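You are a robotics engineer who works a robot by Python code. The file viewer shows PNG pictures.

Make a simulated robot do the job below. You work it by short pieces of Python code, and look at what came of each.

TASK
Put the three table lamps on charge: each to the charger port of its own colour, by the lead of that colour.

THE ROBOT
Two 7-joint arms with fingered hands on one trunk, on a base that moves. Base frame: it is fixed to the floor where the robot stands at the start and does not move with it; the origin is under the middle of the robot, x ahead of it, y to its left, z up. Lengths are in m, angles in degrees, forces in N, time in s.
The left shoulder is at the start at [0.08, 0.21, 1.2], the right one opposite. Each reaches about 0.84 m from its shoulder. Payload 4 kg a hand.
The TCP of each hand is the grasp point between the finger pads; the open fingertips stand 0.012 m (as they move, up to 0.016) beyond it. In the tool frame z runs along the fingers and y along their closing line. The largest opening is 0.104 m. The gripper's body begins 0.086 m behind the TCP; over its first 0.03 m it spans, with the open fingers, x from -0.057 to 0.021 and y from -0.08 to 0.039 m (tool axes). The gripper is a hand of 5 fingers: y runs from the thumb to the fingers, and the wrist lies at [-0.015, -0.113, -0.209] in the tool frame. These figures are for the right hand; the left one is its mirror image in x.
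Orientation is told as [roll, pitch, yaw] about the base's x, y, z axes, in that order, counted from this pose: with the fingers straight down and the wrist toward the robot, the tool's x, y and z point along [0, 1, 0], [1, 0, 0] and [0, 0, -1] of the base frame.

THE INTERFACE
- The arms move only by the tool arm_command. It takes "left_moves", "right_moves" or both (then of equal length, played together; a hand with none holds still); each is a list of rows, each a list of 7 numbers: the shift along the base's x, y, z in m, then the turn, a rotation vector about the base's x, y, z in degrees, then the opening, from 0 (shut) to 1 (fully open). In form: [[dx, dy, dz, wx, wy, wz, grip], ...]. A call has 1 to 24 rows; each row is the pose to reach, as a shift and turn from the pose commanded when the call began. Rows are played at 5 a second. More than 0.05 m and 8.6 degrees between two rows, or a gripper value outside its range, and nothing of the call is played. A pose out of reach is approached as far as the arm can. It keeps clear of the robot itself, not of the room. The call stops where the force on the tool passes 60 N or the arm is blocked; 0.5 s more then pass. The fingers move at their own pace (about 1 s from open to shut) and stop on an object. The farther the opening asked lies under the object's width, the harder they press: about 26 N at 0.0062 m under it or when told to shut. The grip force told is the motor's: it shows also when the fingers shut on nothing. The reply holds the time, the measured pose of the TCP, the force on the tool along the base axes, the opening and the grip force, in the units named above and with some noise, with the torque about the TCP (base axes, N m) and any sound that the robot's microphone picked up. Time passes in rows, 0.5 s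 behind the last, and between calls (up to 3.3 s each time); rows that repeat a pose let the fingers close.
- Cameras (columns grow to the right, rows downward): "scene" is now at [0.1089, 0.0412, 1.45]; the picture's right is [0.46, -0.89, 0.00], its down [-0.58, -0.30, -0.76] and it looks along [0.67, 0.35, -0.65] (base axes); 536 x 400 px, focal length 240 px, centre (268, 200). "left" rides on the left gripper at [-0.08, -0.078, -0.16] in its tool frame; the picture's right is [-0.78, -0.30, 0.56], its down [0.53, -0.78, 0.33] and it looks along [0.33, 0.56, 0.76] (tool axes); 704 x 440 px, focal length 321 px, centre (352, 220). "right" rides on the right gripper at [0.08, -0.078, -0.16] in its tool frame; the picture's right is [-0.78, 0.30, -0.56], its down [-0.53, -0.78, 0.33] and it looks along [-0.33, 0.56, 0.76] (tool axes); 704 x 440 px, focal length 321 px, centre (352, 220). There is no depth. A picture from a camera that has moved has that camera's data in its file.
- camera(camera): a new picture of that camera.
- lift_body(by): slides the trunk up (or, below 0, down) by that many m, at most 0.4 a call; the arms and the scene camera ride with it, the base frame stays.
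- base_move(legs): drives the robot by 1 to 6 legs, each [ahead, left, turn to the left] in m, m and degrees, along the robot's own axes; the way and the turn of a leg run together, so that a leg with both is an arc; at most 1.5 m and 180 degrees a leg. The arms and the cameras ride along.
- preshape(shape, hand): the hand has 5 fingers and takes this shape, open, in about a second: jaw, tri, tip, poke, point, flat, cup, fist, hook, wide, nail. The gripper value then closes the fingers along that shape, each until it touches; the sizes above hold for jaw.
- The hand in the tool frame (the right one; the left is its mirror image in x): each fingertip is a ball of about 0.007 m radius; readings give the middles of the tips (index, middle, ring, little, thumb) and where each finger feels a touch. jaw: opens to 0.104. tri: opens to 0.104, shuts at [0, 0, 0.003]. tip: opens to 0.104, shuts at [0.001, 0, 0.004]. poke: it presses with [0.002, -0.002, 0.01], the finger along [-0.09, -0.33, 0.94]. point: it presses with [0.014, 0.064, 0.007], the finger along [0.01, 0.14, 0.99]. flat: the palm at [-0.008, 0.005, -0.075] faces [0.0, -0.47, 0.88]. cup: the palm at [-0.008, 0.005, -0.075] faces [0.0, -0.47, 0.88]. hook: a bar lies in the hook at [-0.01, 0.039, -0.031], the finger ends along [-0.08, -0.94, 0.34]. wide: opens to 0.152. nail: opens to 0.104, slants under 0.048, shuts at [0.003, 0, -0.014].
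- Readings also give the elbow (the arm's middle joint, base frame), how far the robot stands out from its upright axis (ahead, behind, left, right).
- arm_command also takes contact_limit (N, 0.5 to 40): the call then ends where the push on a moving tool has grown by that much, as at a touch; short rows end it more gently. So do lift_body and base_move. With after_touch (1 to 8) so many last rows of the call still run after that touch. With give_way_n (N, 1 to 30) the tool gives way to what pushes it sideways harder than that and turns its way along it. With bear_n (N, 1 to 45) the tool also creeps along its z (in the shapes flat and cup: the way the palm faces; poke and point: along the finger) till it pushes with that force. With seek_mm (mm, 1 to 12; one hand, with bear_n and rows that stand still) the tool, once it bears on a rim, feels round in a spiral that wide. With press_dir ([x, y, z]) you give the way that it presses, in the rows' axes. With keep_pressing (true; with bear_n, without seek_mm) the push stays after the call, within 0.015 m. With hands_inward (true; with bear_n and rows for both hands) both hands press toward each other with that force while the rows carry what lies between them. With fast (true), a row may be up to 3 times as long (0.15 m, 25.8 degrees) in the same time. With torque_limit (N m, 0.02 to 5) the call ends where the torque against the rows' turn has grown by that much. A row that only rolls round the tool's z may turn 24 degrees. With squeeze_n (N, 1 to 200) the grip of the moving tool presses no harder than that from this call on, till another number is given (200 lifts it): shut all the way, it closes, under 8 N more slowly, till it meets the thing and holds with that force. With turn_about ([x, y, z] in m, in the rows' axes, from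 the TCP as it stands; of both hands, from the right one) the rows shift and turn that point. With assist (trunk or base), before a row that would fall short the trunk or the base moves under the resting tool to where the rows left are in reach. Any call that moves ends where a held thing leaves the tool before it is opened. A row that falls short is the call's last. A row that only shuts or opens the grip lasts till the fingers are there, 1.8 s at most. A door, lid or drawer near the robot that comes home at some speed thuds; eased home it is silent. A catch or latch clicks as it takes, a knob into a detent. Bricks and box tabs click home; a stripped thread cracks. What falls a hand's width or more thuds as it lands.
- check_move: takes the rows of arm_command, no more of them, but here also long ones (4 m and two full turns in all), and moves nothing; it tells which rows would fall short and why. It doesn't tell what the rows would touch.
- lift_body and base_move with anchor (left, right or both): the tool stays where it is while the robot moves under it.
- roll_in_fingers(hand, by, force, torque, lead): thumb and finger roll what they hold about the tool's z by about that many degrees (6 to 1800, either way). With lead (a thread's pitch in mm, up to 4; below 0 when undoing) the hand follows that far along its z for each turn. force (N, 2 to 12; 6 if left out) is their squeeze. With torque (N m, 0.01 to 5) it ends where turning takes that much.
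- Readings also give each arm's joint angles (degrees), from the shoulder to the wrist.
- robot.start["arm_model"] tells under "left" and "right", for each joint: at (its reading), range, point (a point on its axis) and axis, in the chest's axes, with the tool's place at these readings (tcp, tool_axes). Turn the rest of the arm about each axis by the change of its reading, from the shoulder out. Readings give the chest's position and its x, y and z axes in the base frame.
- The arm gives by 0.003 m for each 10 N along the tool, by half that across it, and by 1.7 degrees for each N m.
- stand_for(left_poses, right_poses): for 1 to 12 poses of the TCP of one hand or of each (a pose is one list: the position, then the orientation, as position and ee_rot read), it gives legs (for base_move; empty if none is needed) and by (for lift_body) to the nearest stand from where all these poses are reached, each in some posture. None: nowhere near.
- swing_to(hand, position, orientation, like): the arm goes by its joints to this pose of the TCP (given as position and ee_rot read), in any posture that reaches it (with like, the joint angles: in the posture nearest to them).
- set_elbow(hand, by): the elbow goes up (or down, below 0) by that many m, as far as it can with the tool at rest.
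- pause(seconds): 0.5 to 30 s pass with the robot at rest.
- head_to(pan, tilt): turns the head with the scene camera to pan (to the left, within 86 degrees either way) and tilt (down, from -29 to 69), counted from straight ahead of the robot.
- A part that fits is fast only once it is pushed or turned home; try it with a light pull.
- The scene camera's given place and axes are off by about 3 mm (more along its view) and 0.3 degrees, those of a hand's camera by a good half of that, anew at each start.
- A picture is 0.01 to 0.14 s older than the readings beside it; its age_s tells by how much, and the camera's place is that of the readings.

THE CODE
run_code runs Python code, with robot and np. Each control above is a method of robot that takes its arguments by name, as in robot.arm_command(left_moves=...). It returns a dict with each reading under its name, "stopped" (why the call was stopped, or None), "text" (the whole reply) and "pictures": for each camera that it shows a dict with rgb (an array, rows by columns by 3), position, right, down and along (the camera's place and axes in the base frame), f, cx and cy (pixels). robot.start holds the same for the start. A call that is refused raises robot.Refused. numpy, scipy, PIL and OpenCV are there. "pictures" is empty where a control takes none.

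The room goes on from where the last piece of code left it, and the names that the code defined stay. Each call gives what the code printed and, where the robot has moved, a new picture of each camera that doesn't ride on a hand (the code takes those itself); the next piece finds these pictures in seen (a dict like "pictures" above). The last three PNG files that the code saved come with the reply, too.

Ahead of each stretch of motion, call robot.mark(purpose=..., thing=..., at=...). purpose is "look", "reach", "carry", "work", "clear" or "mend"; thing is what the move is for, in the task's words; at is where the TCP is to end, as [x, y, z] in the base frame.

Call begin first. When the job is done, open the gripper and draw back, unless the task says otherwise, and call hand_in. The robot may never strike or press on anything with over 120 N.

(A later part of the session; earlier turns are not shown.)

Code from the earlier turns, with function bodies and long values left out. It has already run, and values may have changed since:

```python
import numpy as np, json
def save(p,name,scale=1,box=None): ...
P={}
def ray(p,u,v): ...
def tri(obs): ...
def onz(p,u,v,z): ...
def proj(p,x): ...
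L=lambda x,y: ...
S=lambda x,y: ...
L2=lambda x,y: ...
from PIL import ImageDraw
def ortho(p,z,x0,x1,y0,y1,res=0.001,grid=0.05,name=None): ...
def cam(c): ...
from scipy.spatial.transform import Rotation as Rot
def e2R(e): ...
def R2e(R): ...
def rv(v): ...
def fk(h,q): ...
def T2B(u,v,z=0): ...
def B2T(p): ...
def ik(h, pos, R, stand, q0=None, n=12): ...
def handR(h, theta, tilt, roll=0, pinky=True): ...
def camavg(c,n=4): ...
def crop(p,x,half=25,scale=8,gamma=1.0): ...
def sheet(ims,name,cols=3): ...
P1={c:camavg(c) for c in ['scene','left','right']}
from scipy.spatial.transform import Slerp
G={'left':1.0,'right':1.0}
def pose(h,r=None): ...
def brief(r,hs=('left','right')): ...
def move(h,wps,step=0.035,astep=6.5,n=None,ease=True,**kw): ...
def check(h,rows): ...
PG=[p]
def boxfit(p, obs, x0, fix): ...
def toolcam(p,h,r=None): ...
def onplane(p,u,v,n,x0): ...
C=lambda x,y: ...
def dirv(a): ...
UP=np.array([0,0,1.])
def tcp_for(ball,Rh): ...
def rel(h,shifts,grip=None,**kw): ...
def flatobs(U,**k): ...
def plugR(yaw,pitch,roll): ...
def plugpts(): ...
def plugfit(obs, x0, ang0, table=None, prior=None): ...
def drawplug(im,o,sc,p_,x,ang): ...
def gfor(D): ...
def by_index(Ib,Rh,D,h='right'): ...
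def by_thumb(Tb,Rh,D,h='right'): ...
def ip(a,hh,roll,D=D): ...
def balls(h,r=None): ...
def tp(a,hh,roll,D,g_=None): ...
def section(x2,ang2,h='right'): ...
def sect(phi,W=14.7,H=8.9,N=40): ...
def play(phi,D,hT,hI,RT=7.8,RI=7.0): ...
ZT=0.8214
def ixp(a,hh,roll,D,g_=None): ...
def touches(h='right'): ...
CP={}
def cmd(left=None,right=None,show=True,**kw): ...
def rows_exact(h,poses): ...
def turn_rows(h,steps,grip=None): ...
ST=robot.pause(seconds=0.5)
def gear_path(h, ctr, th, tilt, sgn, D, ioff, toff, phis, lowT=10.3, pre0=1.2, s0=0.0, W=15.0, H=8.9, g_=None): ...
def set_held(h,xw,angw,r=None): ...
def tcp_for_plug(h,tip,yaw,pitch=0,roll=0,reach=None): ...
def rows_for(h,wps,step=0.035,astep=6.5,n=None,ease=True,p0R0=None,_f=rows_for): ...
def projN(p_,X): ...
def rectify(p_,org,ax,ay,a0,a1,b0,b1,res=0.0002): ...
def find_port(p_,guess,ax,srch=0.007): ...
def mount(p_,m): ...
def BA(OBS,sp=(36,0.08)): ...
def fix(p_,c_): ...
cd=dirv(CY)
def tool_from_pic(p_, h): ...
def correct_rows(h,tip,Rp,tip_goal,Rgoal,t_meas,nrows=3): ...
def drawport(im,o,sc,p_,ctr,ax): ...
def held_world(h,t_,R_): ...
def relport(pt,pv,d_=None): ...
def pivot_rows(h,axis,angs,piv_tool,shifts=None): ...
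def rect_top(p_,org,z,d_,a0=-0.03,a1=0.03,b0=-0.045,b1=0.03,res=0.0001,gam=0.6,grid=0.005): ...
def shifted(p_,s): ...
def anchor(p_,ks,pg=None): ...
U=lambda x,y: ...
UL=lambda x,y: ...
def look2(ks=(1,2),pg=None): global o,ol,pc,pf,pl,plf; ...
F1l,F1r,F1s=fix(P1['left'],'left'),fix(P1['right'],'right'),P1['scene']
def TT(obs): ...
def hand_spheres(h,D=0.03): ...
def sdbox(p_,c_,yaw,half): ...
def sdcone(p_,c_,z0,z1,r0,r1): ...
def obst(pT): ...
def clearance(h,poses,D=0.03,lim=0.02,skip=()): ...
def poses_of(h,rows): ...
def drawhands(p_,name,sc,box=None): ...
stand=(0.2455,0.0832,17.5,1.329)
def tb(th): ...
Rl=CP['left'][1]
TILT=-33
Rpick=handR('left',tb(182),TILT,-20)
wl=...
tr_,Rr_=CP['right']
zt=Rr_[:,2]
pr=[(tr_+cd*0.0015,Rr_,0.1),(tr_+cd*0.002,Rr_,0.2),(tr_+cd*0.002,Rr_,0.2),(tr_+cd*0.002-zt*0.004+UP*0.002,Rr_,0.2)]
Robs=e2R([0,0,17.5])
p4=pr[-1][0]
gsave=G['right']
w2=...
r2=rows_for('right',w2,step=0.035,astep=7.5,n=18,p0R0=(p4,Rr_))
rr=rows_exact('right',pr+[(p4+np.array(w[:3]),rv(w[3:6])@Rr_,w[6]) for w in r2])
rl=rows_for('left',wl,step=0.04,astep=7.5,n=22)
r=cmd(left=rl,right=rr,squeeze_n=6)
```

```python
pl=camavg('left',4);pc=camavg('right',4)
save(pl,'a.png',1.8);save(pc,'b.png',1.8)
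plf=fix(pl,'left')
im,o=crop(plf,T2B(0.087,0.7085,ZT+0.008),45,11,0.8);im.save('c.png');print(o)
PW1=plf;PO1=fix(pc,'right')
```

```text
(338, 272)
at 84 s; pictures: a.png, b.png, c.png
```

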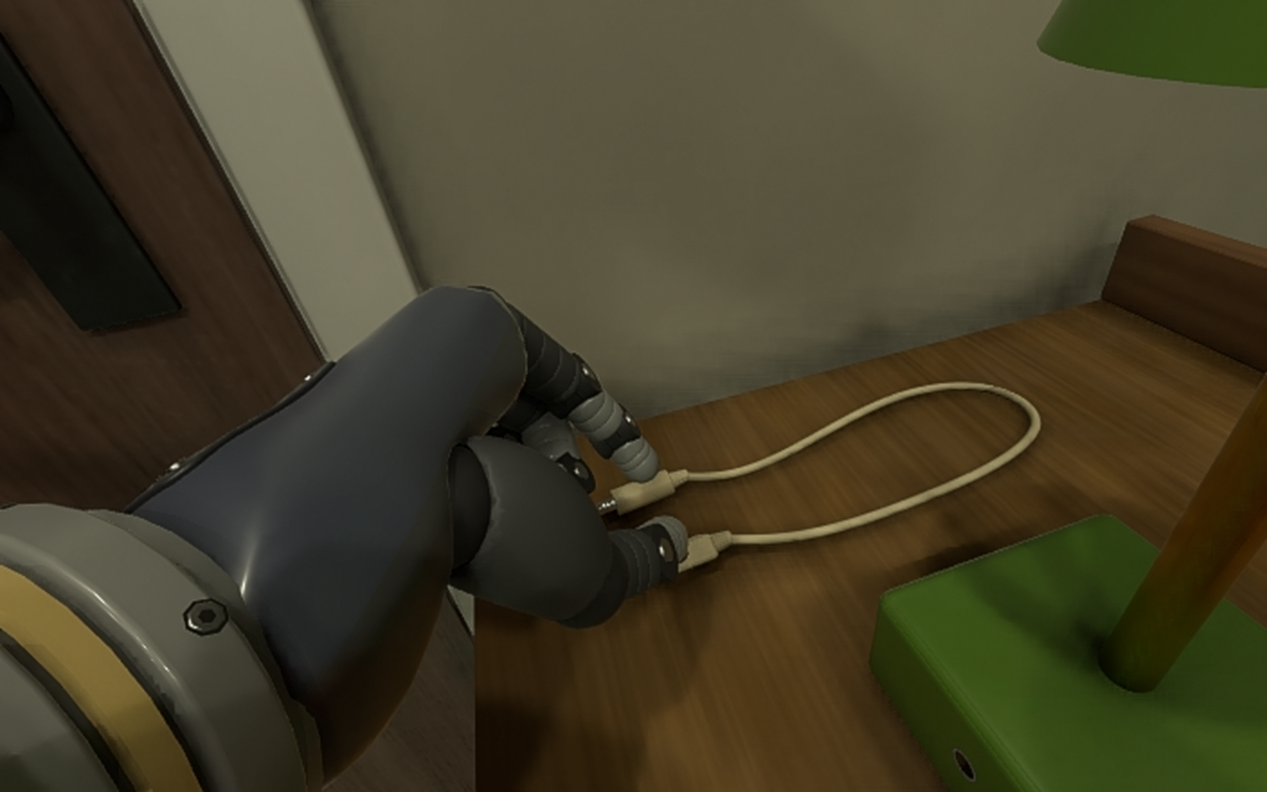

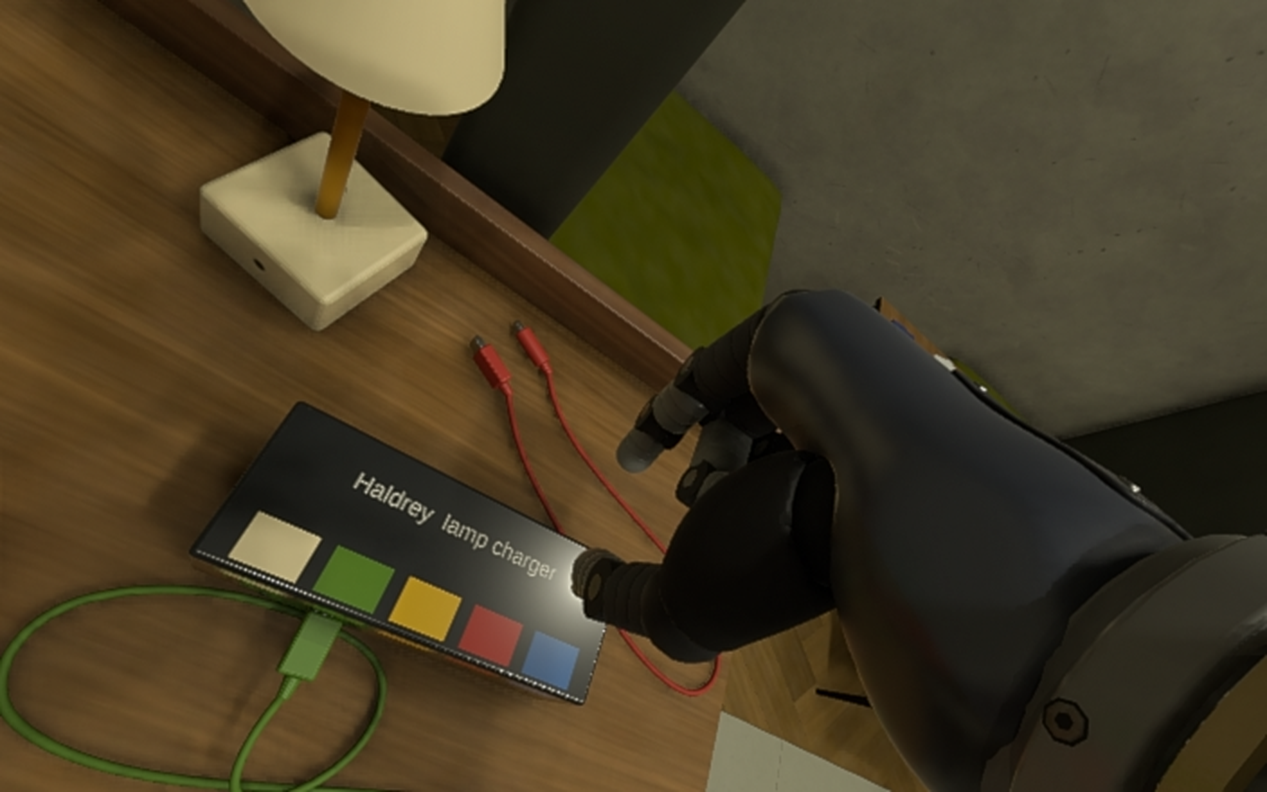

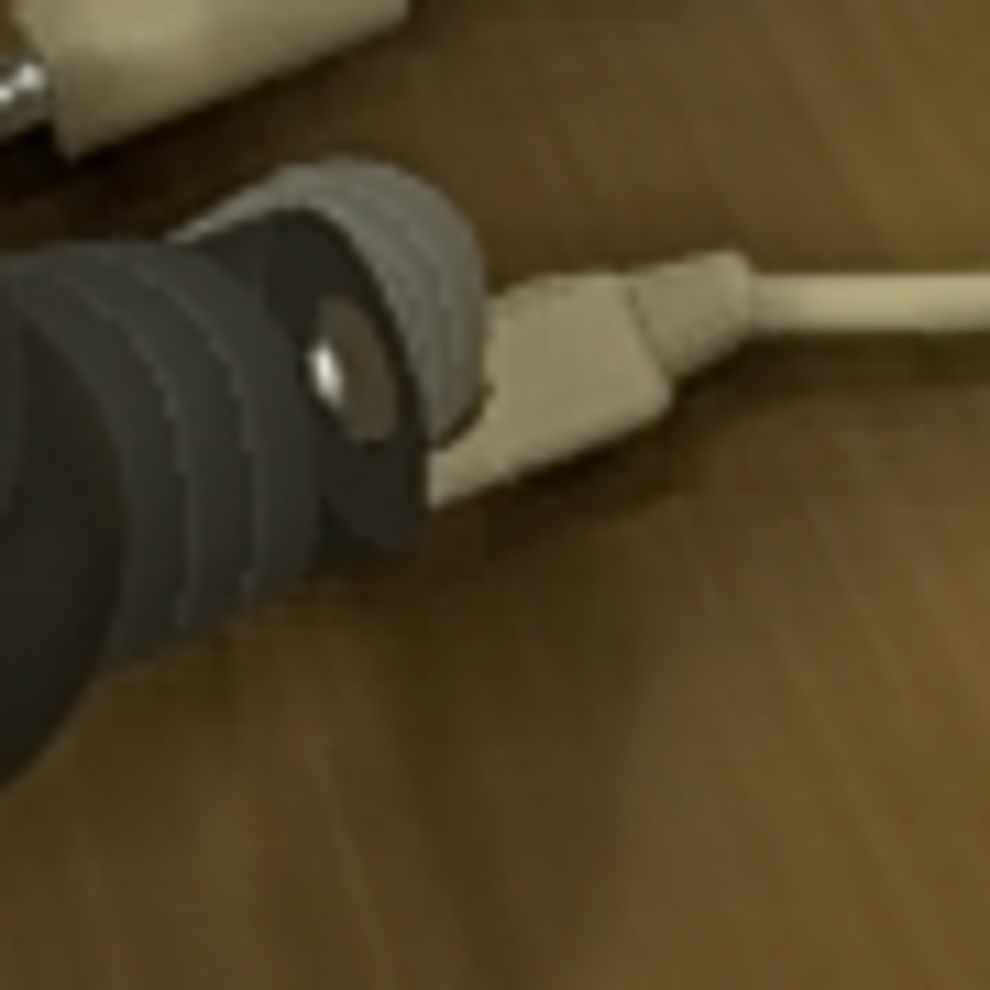

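```python
a1=onz(plf,338+668/11,272+410/11,ZT+0.0005);a2=onz(plf,338+430/11,272+505/11,ZT+0.0005);a3=onz(plf,338+748/11,272+290/11,ZT+0.0075)
print(B2T(a1),B2T(a2),B2T(a3),np.degrees(np.arctan2(*(B2T(a2)-B2T(a1))[1::-1])))
th=np.degrees(np.arctan2(*(a2-a1)[1::-1]))
d=dirv(th);n=dirv(th+90)
xw=a1+d*0.0135-n*0.0045;xw[2]=ZT+0.0075
print(th,B2T(xw))
im,o=crop(plf,xw,40,12,0.8);drawplug(im,np.array(o),12,plf,xw,[th,0,90]).save('a.png')
ps=camavg('scene',6)
im,o=crop(ps,xw,30,14,0.8);drawplug(im,np.array(o),14,ps,xw,[th,0,90]).save('b.png')
```

```text
[0.1013 0.7165 0.8219] [0.0837 0.7145 0.8219] [0.1082 0.7187 0.8289] -173.51692630710275
-156.03751102542154 [0.0874 0.7194 0.8289]
at 84 s; pictures: a.png, b.png
```

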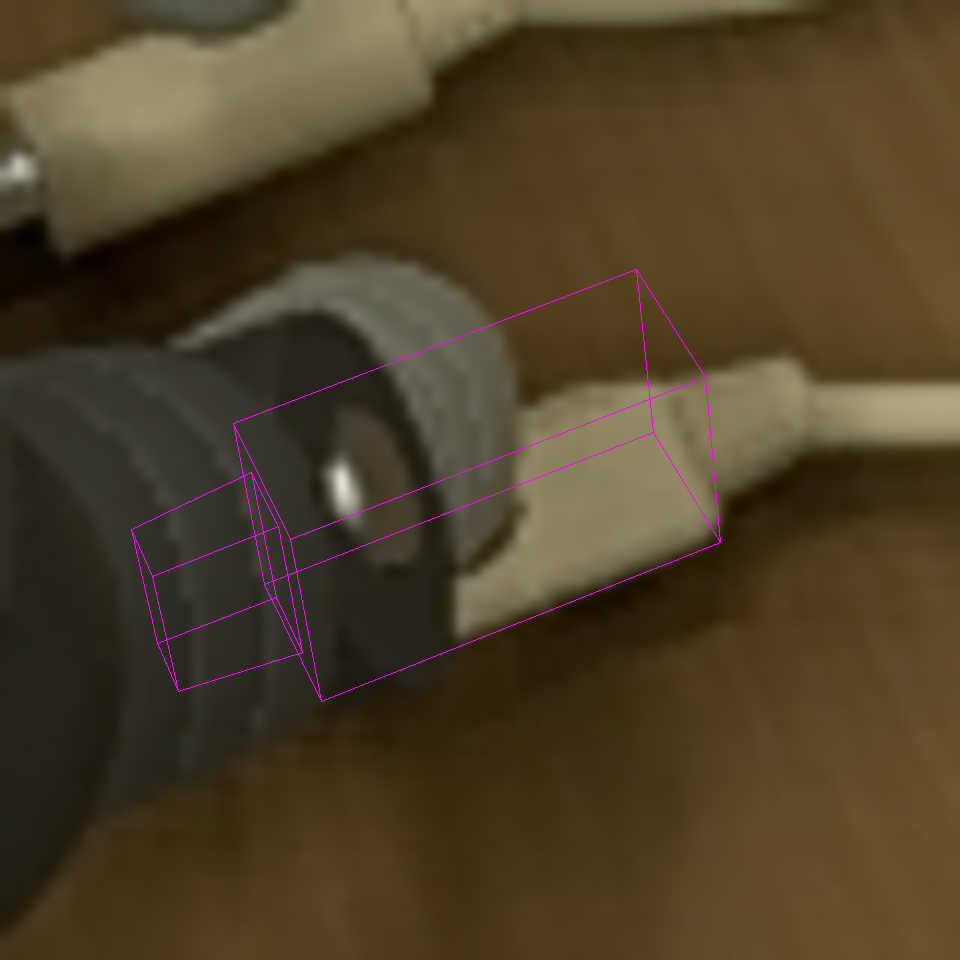

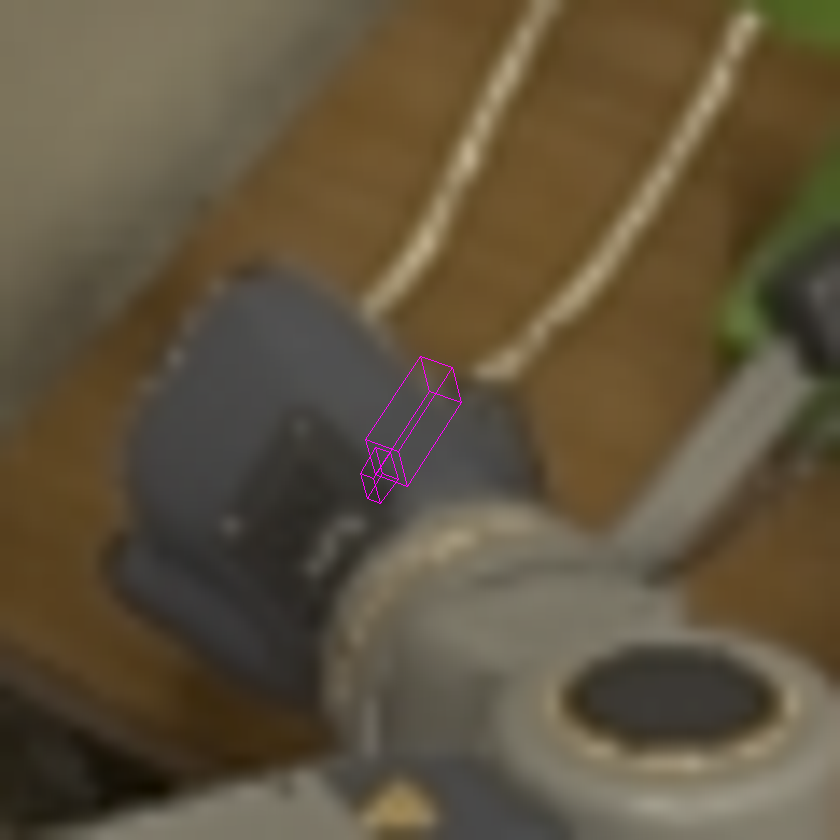

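```python
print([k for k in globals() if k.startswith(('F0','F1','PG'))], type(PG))
x0=T2B(0.087,0.711,ZT+0.007)
ims=[]
for nm,p_ in [('P scene',P['scene']),('P left',P['left']),('P1 scene',P1['scene']),('P1 left',P1['left']),('now',plf)]:
    u=proj(p_,x0);dist=np.linalg.norm(x0-p_['position']);print(nm,u.round(0),B2T(p_['position']),dist.round(3))
    if 0<u[0]<p_['rgb'].shape[1] and 0<u[1]<p_['rgb'].shape[0]:
        hf=int(0.045/dist*p_['f']*1.2);im,o=crop(p_,x0,hf,int(250/hf)+1,0.8);ims.append(im.resize((500,500)))
sheet(ims,'a.png',3)
im,o=crop(plf,(392,305),24,20,0.6);im.save('b.png');print(o)
```

```text
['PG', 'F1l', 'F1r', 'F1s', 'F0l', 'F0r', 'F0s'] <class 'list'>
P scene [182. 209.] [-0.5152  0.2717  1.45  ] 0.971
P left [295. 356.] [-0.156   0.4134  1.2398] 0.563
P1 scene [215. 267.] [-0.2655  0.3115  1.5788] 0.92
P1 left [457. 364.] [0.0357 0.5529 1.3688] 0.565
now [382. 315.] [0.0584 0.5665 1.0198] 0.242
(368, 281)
at 84 s; pictures: a.png, b.png
```

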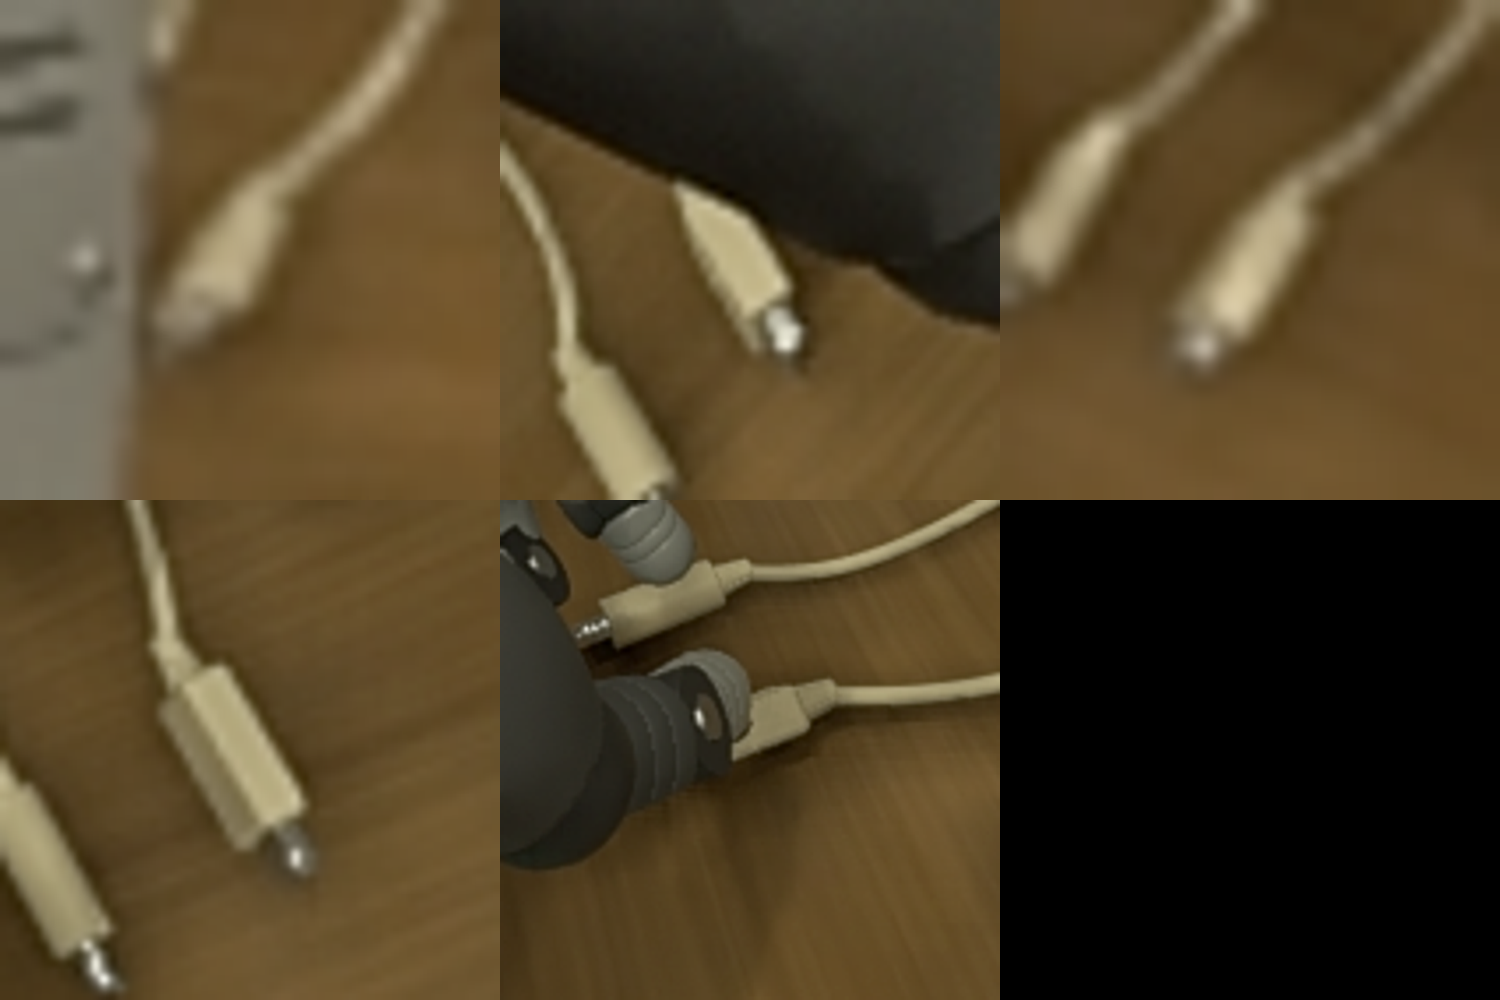

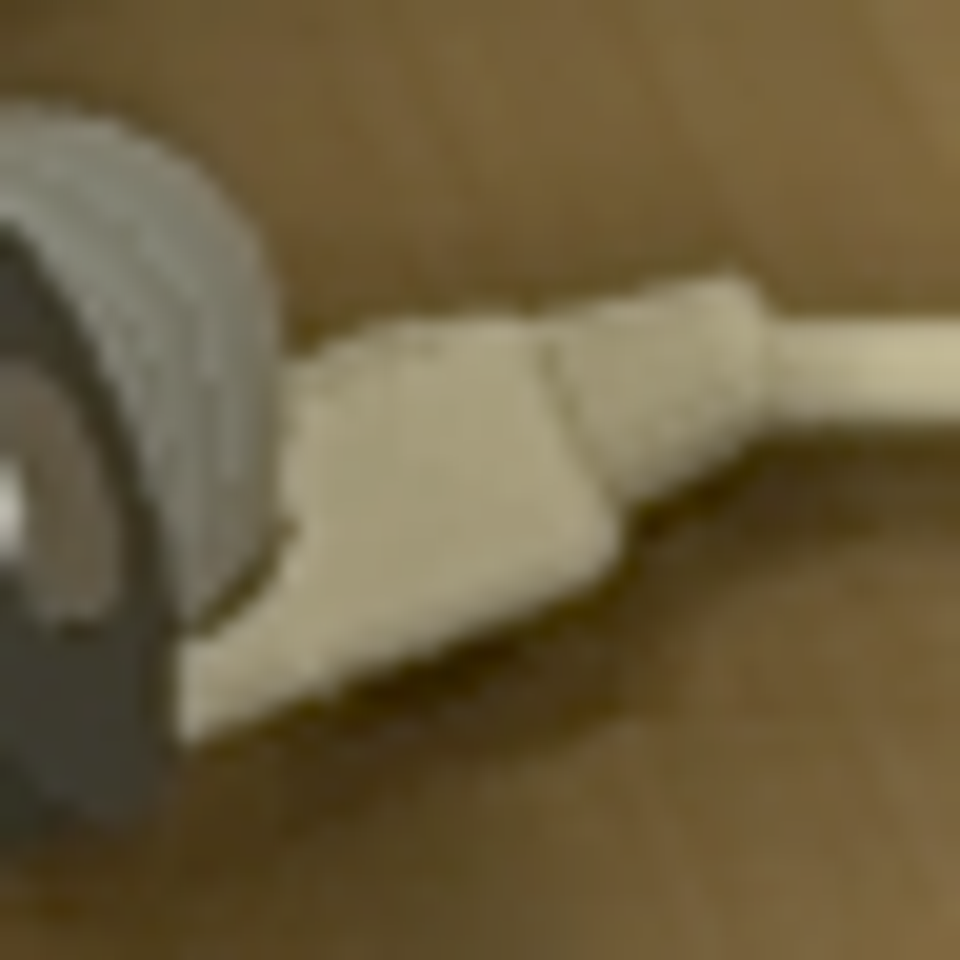

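```python
im,o1=crop(F1l,x0,18,26,0.7);im.save('a.png');print(o1)
```

```text
(437, 345)
at 84 s; pictures: a.png
```

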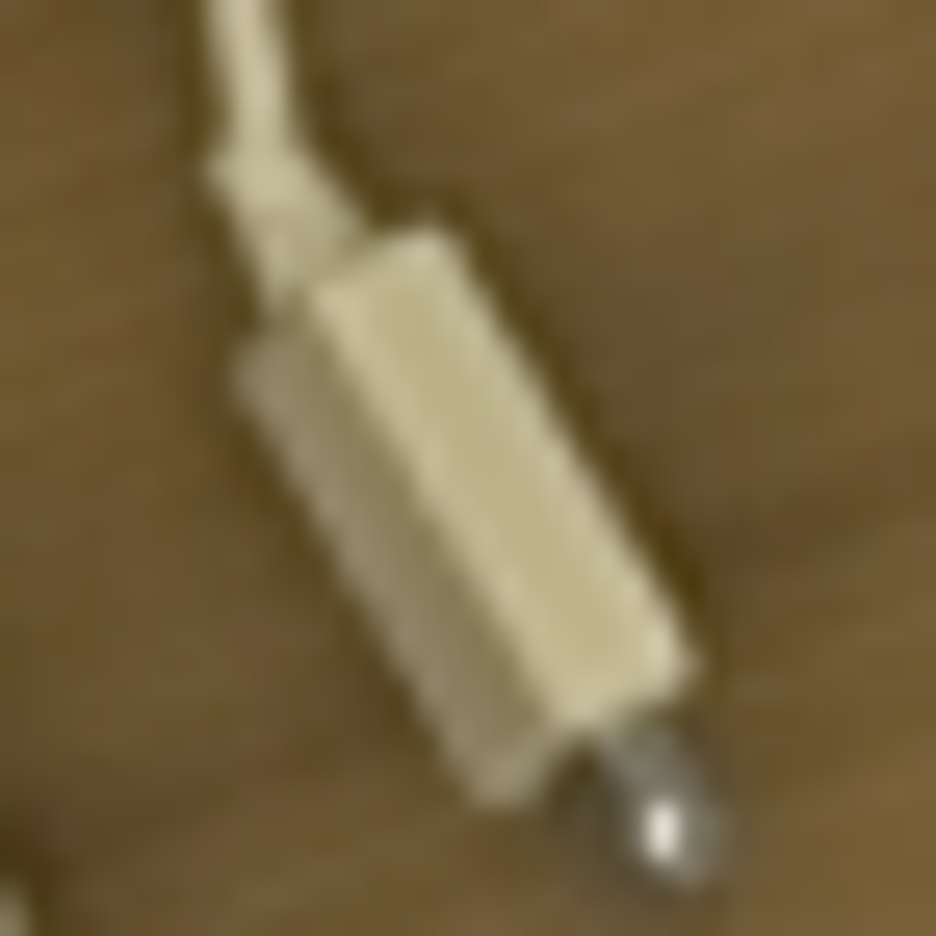

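```python
f1=lambda u,v:(437+u/26,345+v/26); f2=lambda u,v:(368+u/20,281+v/20)
obs=[(F1l,'rbl',f1(445,222)),(F1l,'rtl',f1(303,290)),(F1l,'rtr',f1(228,368)),(F1l,'fbl',f1(705,668)),(F1l,'ftl',f1(565,738)),(F1l,'ftr',f1(490,820)),(F1l,'boot',f1(245,150)),
     (plf,'rbl',f2(628,560)),(plf,'rtl',f2(530,335)),(plf,'boot',f2(765,350))]
for tab in (ZT,None):
    xw,angw,res=plugfit(obs,x0,[tb(186),0,47],table=tab);print(B2T(xw),angw.round(1),res)
xw,angw,res=plugfit(obs,x0,[tb(186),0,47],table=ZT)
im,o=crop(plf,xw,32,12,0.8);i1=drawplug(im,np.array(o),12,plf,xw,angw)
im,o=crop(F1l,xw,16,24,0.8);i2=drawplug(im,np.array(o),24,F1l,xw,angw)
sheet([i1,i2],'a.png')
```

```text
[0.085  0.7125 0.831 ] [205.4  -2.1  52.3] [-0.9  0.4 -0.6  0.5 -0.2  0.4 -0.1  0.2  0.1  0.4  0.1 -0.1 -0.5  0.6  1.1  1.   0.1 -0.7 -0.1  0.9  0.1 -1. ]
[0.0847 0.7115 0.8331] [204.   -3.1  50.1] [-0.4  0.4 -0.   0.4 -0.1  0.2  0.2  0.5  0.4  0.6 -0.  -0.1 -0.1  0.4  0.9  0.9  0.1 -1.1  0.2  0.1]
at 84 s; pictures: a.png
```

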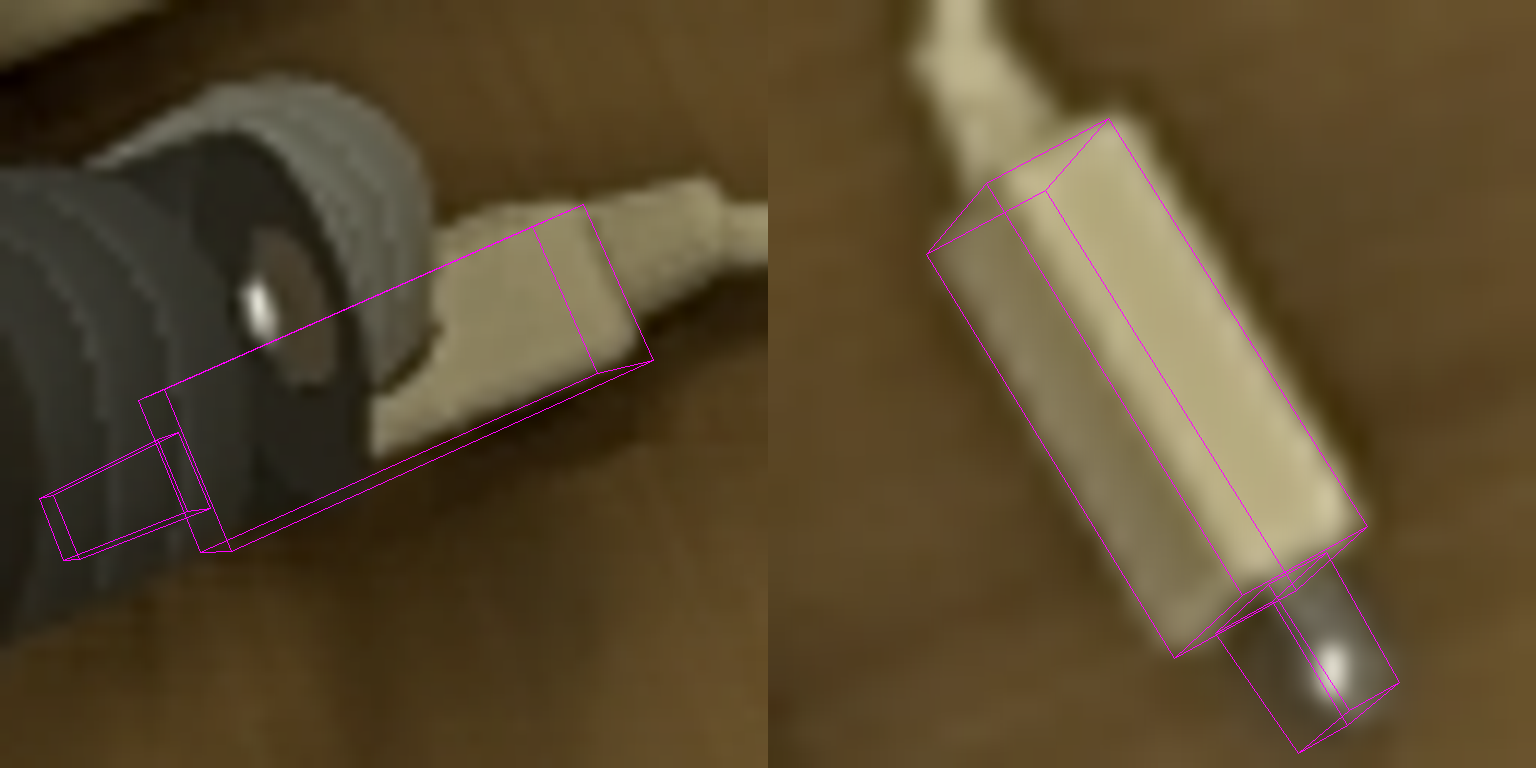

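```python
def gear2(h,O,th,tilt,sgn,lead,trail,phis,s0,lowT=10.3,pre0=1.2,W=15.0,g_=None,verbose=True,phi0=None):
    # O: pivot edge point on the table at the pinch section; leading ball (tool offset lead) rolls the plug toward sgn*left-of-plug
    n_=dirv(th+90)*sgn;out=[];lam0=None;lead=np.array(lead);trail=np.array(trail)
    phi0=phis[0][0] if phi0 is None else phi0
    def lamfor(ch):
        f=lambda l:ch+1000*(handR(h,th,tilt,sgn*l)@(trail-lead))[2]-lowT
        return brentq(f,-25,45)
    s=s0
    for ph,lift in phis:
        a=np.radians(ph);pre=pre0*np.clip((80-ph)/25,0,1)
        for _ in range(6):
            cx=(W+7-pre)*np.sin(a)-s*np.cos(a);ch=(W+7-pre)*np.cos(a)+s*np.sin(a)
            lam=lamfor(max(ch,lowT))
            if lam0 is None or ph==phi0: lam0=lam
            s=s0+7*np.radians(ph-phi0-(lam0-lam))
        Rh=handR(h,th,tilt,sgn*lam)
        pl_=np.r_[O[:2],ZT]+n_*cx/1000+UP*(ch+lift)/1000;pt_=pl_+Rh@(trail-lead)
        out.append((pl_-Rh@lead,Rh,G[h] if g_ is None else g_))
        if verbose: print('phi %d s %.1f lam %.1f lead (%.1f,%.1f) trail (%.1f,%.1f) axial %.1f'%(ph,s,lam,cx,ch+lift,(pt_-O)@n_*1e3,(pt_[2]-ZT)*1e3,(pt_-pl_)@dirv(th)*1e3))
    return out
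from scipy.optimize import brentq
th=204.7;Rp=plugR(th,0,50)
O=xw+Rp@np.array([-0.002,-0.0075,-0.0045]);print(B2T(O))
ft=np.array(ST['left_fingertips'])
seq=gear2('left',O,th,-30,+1,ft[4],ft[0],[(40,12),(40,4),(40,1.5),(40,0),(50,0),(62,0),(74,0),(84,0),(90,0)],s0=4.0)
print(clearance('left',[(a,b) for a,b,_ in seq],lim=0.03))
print([B2T(s_[0]) for s_ in seq[:2]],R2e(seq[0][1]))
for s_ in (seq[0],seq[-1]):
    print(ik('left',s_[0],s_[1],stand,ST['left_joint angles'],1))
```

```text
[0.0868 0.7141 0.8223]
phi 40 s 4.0 lam 15.8 lead (10.3,30.5) trail (-17.1,22.3) axial -1.9
phi 40 s 4.0 lam 15.8 lead (10.3,22.5) trail (-17.1,14.3) axial -1.9
phi 40 s 4.0 lam 15.8 lead (10.3,20.0) trail (-17.1,11.8) axial -1.9
phi 40 s 4.0 lam 15.8 lead (10.3,18.5) trail (-17.1,10.3) axial -1.9
phi 50 s 4.9 lam 12.9 lead (12.8,17.1) trail (-15.0,10.3) axial -1.9
phi 62 s 5.8 lam 8.7 lead (15.9,15.1) trail (-12.3,10.3) axial -1.9
phi 74 s 6.6 lam 3.2 lead (19.0,12.3) trail (-9.5,10.3) axial -1.9
phi 84 s 7.3 lam -0.9 lead (21.1,9.6) trail (-7.5,9.6) axial -1.9
phi 90 s 8.1 lam -0.9 lead (22.0,8.1) trail (-6.6,8.1) axial -1.9
{'green shade': (0.028, 'camera', 8), 'table': (0.013, 'iDIP', 3)}
[array([0.0856, 0.7188, 0.8505]), array([0.0856, 0.7188, 0.8425])] [-30.         15.8165508 114.7      ]
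[(array([  89.,   45., -107.,   83.,   11.,  -59.,  133.]), array([-0.31,  0.7 ,  1.12]))]
[(array([  81.,   39., -110.,   78.,  -11.,  -69.,  144.]), array([-0.28,  0.67,  1.1 ]))]
at 84 s; pictures: none, as the robot has not moved
```

```python
robot.mark(purpose='reach',thing="white lead's flat plug",at=[float(x) for x in seq[0][0]])
rows=rows_for('left',[seq[0]],step=0.02,astep=7.5)
print(len(rows),clearance('left',poses_of('left',rows),lim=0.025))
r=cmd(left=rows,contact_limit=8)
```

```text
7 {}
t 86.8 stopped: None {}
  left [0.5463, 0.6461, 0.852] [-29.8, 16.0, 114.9] F [-0.2, 0.2, -0.8] T [-0.01, -0.01, -0.02] w 0.0159 gf 0.1
     q [89.2, 45.4, -106.9, 83.8, 11.6, -59.9, 133.2] elbowT [-0.313  0.697  1.125] tips [-0.0006, 0.0136, 0.004] [0.0008, -0.015, 0.0027]
   >> left joints allow a turn about the tool's z of: [60.0, -110.0]
at 87 s; pictures: scene
```

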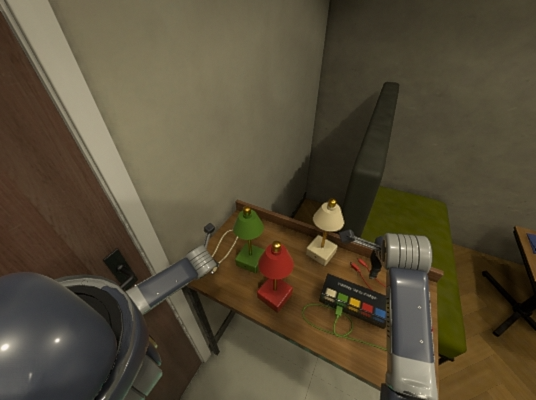

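```python
pl=camavg('left',4);plf=fix(pl,'left');PW2=plf
im,o=crop(plf,xw,40,12,0.8);im.save('b.png');print(o)
drawplug(im.copy(),np.array(o),12,plf,xw,[th,0,50]).save('a.png')
```

```text
(321, 250)
at 87 s; pictures: b.png, a.png
```

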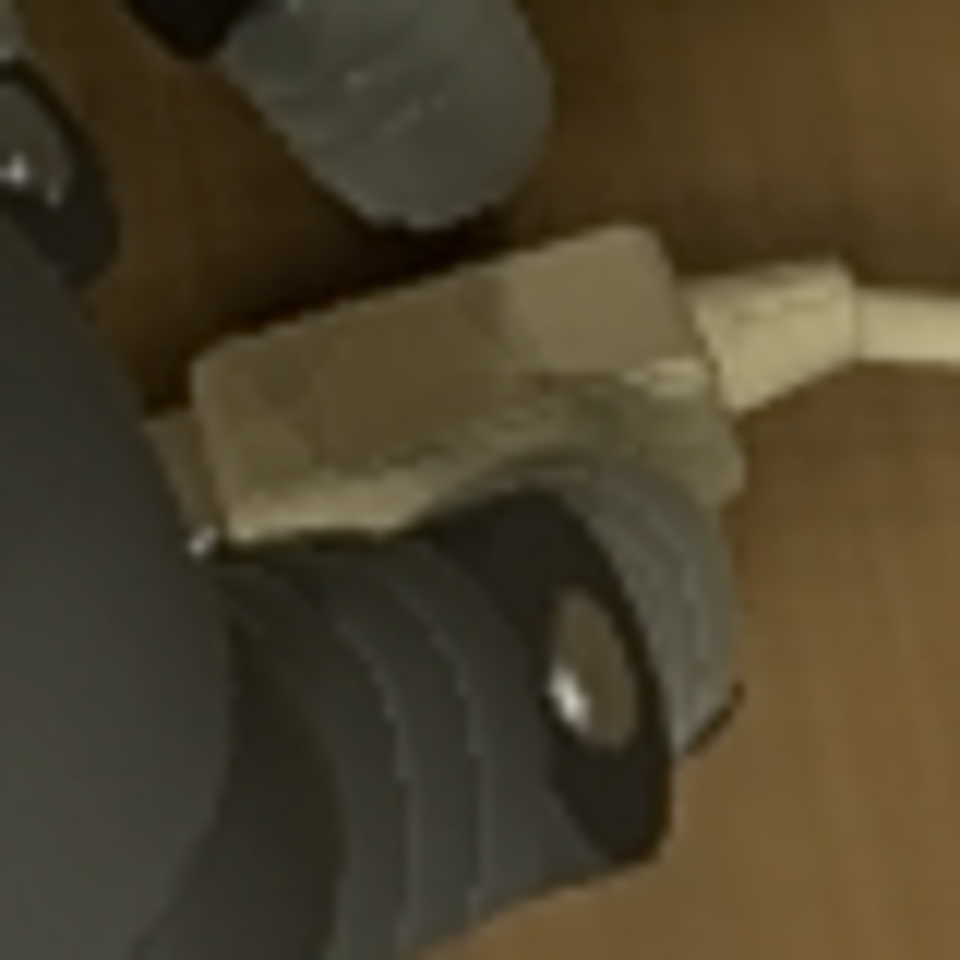

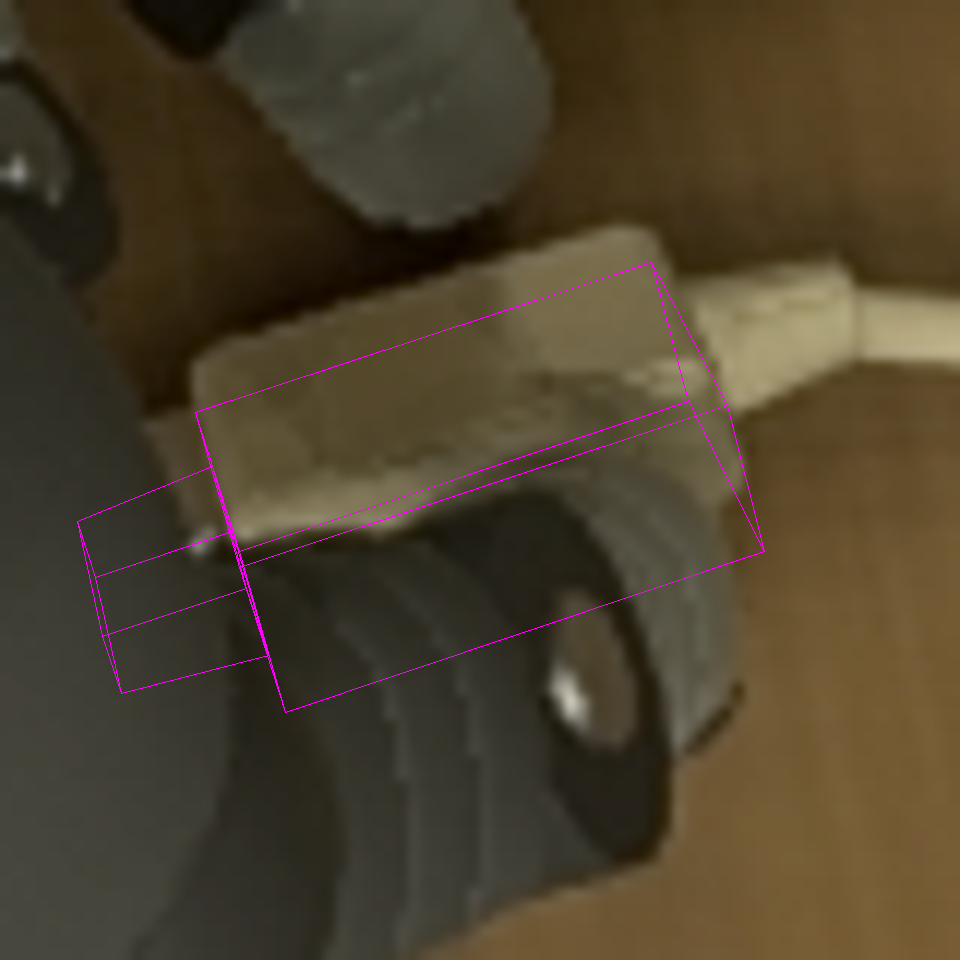

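```python
f3=lambda u,v:(321+u/12,250+v/12)
obs=[(PW1,'rbl',f2(628,560)),(PW1,'rtl',f2(530,335)),(PW1,'boot',f2(765,350)),
 (PW2,'rtr',f3(650,215)),(PW2,'ftr',f3(185,360)),(PW2,'ftl',f3(228,520)),(PW2,'rtl',f3(700,372)),(PW2,'rbl',f3(750,490)),(PW2,'boot',f3(848,310))]
for tab in (None,ZT):
    xw,angw,res=plugfit(obs,xw,[th,0,50],table=tab);print(B2T(xw),angw.round(1),res)
print(B2T(tri([(PW1,*f2(765,350)),(PW2,*f3(848,310))])[0]),tri([(PW1,*f2(765,350)),(PW2,*f3(848,310))])[1])
im,o=crop(PW1,xw,32,12,0.8);i1=drawplug(im,np.array(o),12,PW1,xw,angw)
im,o=crop(PW2,xw,32,12,0.8);i2=drawplug(im,np.array(o),12,PW2,xw,angw)
t_,R_=tool_from_pic(pl,'left');dr=ImageDraw.Draw(i2)
for k in (0,4):
    X=t_+R_@ft[k];u=(proj(PW2,X)-o)*12;rr_=0.007/((X-PW2['position'])@PW2['along'])*321*12;dr.ellipse([u[0]-rr_,u[1]-rr_,u[0]+rr_,u[1]+rr_],outline=(0,255,255))
sheet([i1,i2],'a.png')
print(t_-CP['left'][0],pose('left')[0]-CP['left'][0])
```

```text
[0.0852 0.7155 0.8285] [204.   -3.2  47.7] [ 0.   0.9 -0.5 -0.7 -0.9  0.  -0.3 -0.2  0.8 -0.1 -0.1  0.1  0.8 -0.6 -0.1  1.2  0.1 -0.4]
[0.0849 0.7153 0.8303] [203.8  -0.   46.7] [-0.1  0.5 -0.1 -1.4 -1.1 -0.1 -0.6 -0.   0.  -0.3  0.1  0.   1.4 -0.4 -0.   1.5  0.  -0.  -0.1 -0. ]
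[0.1077 0.7177 0.8299] [0.0004, 0.0004]
[-0.00138956 -0.00110556 -0.00011912] [-0.0011525  -0.00218181  0.0015489 ]
at 87 s; pictures: a.png
```

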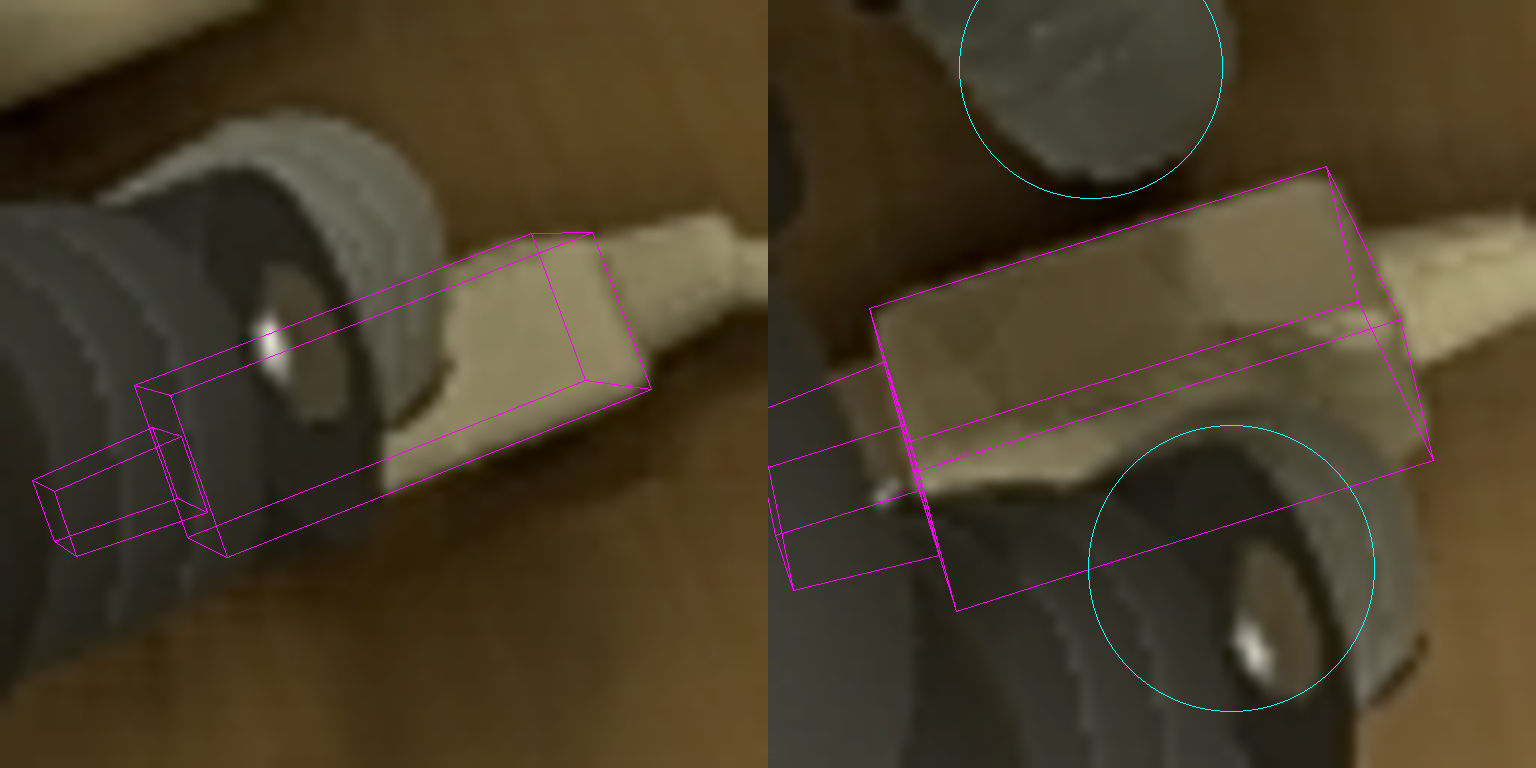

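```python
th=204.0;xw=T2B(0.085,0.7150,0.8300);Rp=plugR(th,0,47)
O=xw+Rp@np.array([-0.001,-0.0075,-0.0045]);print(B2T(O))
seq=gear2('left',O,th,-30,+1,ft[4],ft[0],[(43,6),(43,2),(43,0),(43,-0.2),(52,0),(62,0),(74,0),(84,0),(90,0)],s0=4.0)
robot.mark(purpose='work',thing="white lead's flat plug (roll it flat in the fingers)",at=[float(x) for x in seq[-1][0]])
r=cmd(left=rows_exact('left',seq))
print(r.get('left_touch'))
```

```text
[0.0858 0.7169 0.8214]
phi 43 s 4.0 lam 14.6 lead (11.3,23.9) trail (-16.3,16.3) axial -1.9
phi 43 s 4.0 lam 14.6 lead (11.3,19.9) trail (-16.3,12.3) axial -1.9
phi 43 s 4.0 lam 14.6 lead (11.3,17.9) trail (-16.3,10.3) axial -1.9
phi 43 s 4.0 lam 14.6 lead (11.3,17.7) trail (-16.3,10.1) axial -1.9
phi 52 s 4.7 lam 11.8 lead (13.5,16.5) trail (-14.4,10.3) axial -1.9
phi 62 s 5.5 lam 8.2 lead (16.1,14.8) trail (-12.2,10.3) axial -1.9
phi 74 s 6.3 lam 2.7 lead (19.1,12.1) trail (-9.4,10.3) axial -1.9
phi 84 s 7.1 lam -0.9 lead (21.1,9.4) trail (-7.5,9.4) axial -1.9
phi 90 s 7.8 lam -0.9 lead (22.0,7.8) trail (-6.6,7.8) axial -1.9
t 88.9 stopped: None {}
  left [0.5496, 0.6391, 0.834] [-29.9, -0.7, 114.3] F [0.2, -1.0, -0.3] T [0.02, 0.02, -0.02] w 0.0163 gf 0.0
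     q [82.3, 39.6, -111.1, 79.6, -10.8, -69.1, 143.6] elbowT [-0.288  0.68   1.101] tips [-0.0007, 0.0155, 0.0039] [0.0008, -0.015, 0.0027]
   >> left joints allow a turn about the tool's z of: [110.0, -190.0]
None
at 89 s; pictures: scene
```

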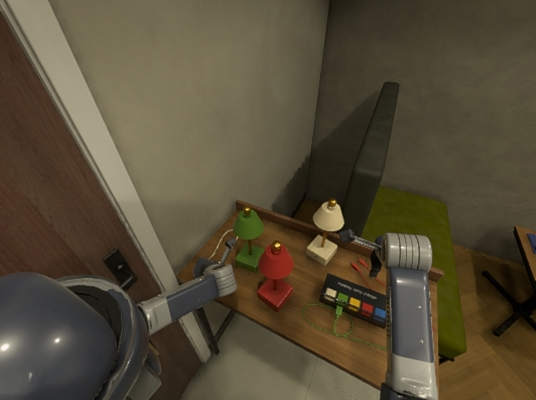

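```python
pl=camavg('left',4);plf=fix(pl,'left');PW3=plf
xf=np.r_[O[:2],ZT+0.0048]+dirv(th+90)*0.0075+dirv(th)*0.001
im,o=crop(plf,xf,40,12,0.7);im.save('b.png');print(o)
drawplug(im.copy(),np.array(o),12,plf,xf,[th,0,0]).save('a.png')
```

```text
(320, 243)
at 89 s; pictures: b.png, a.png
```

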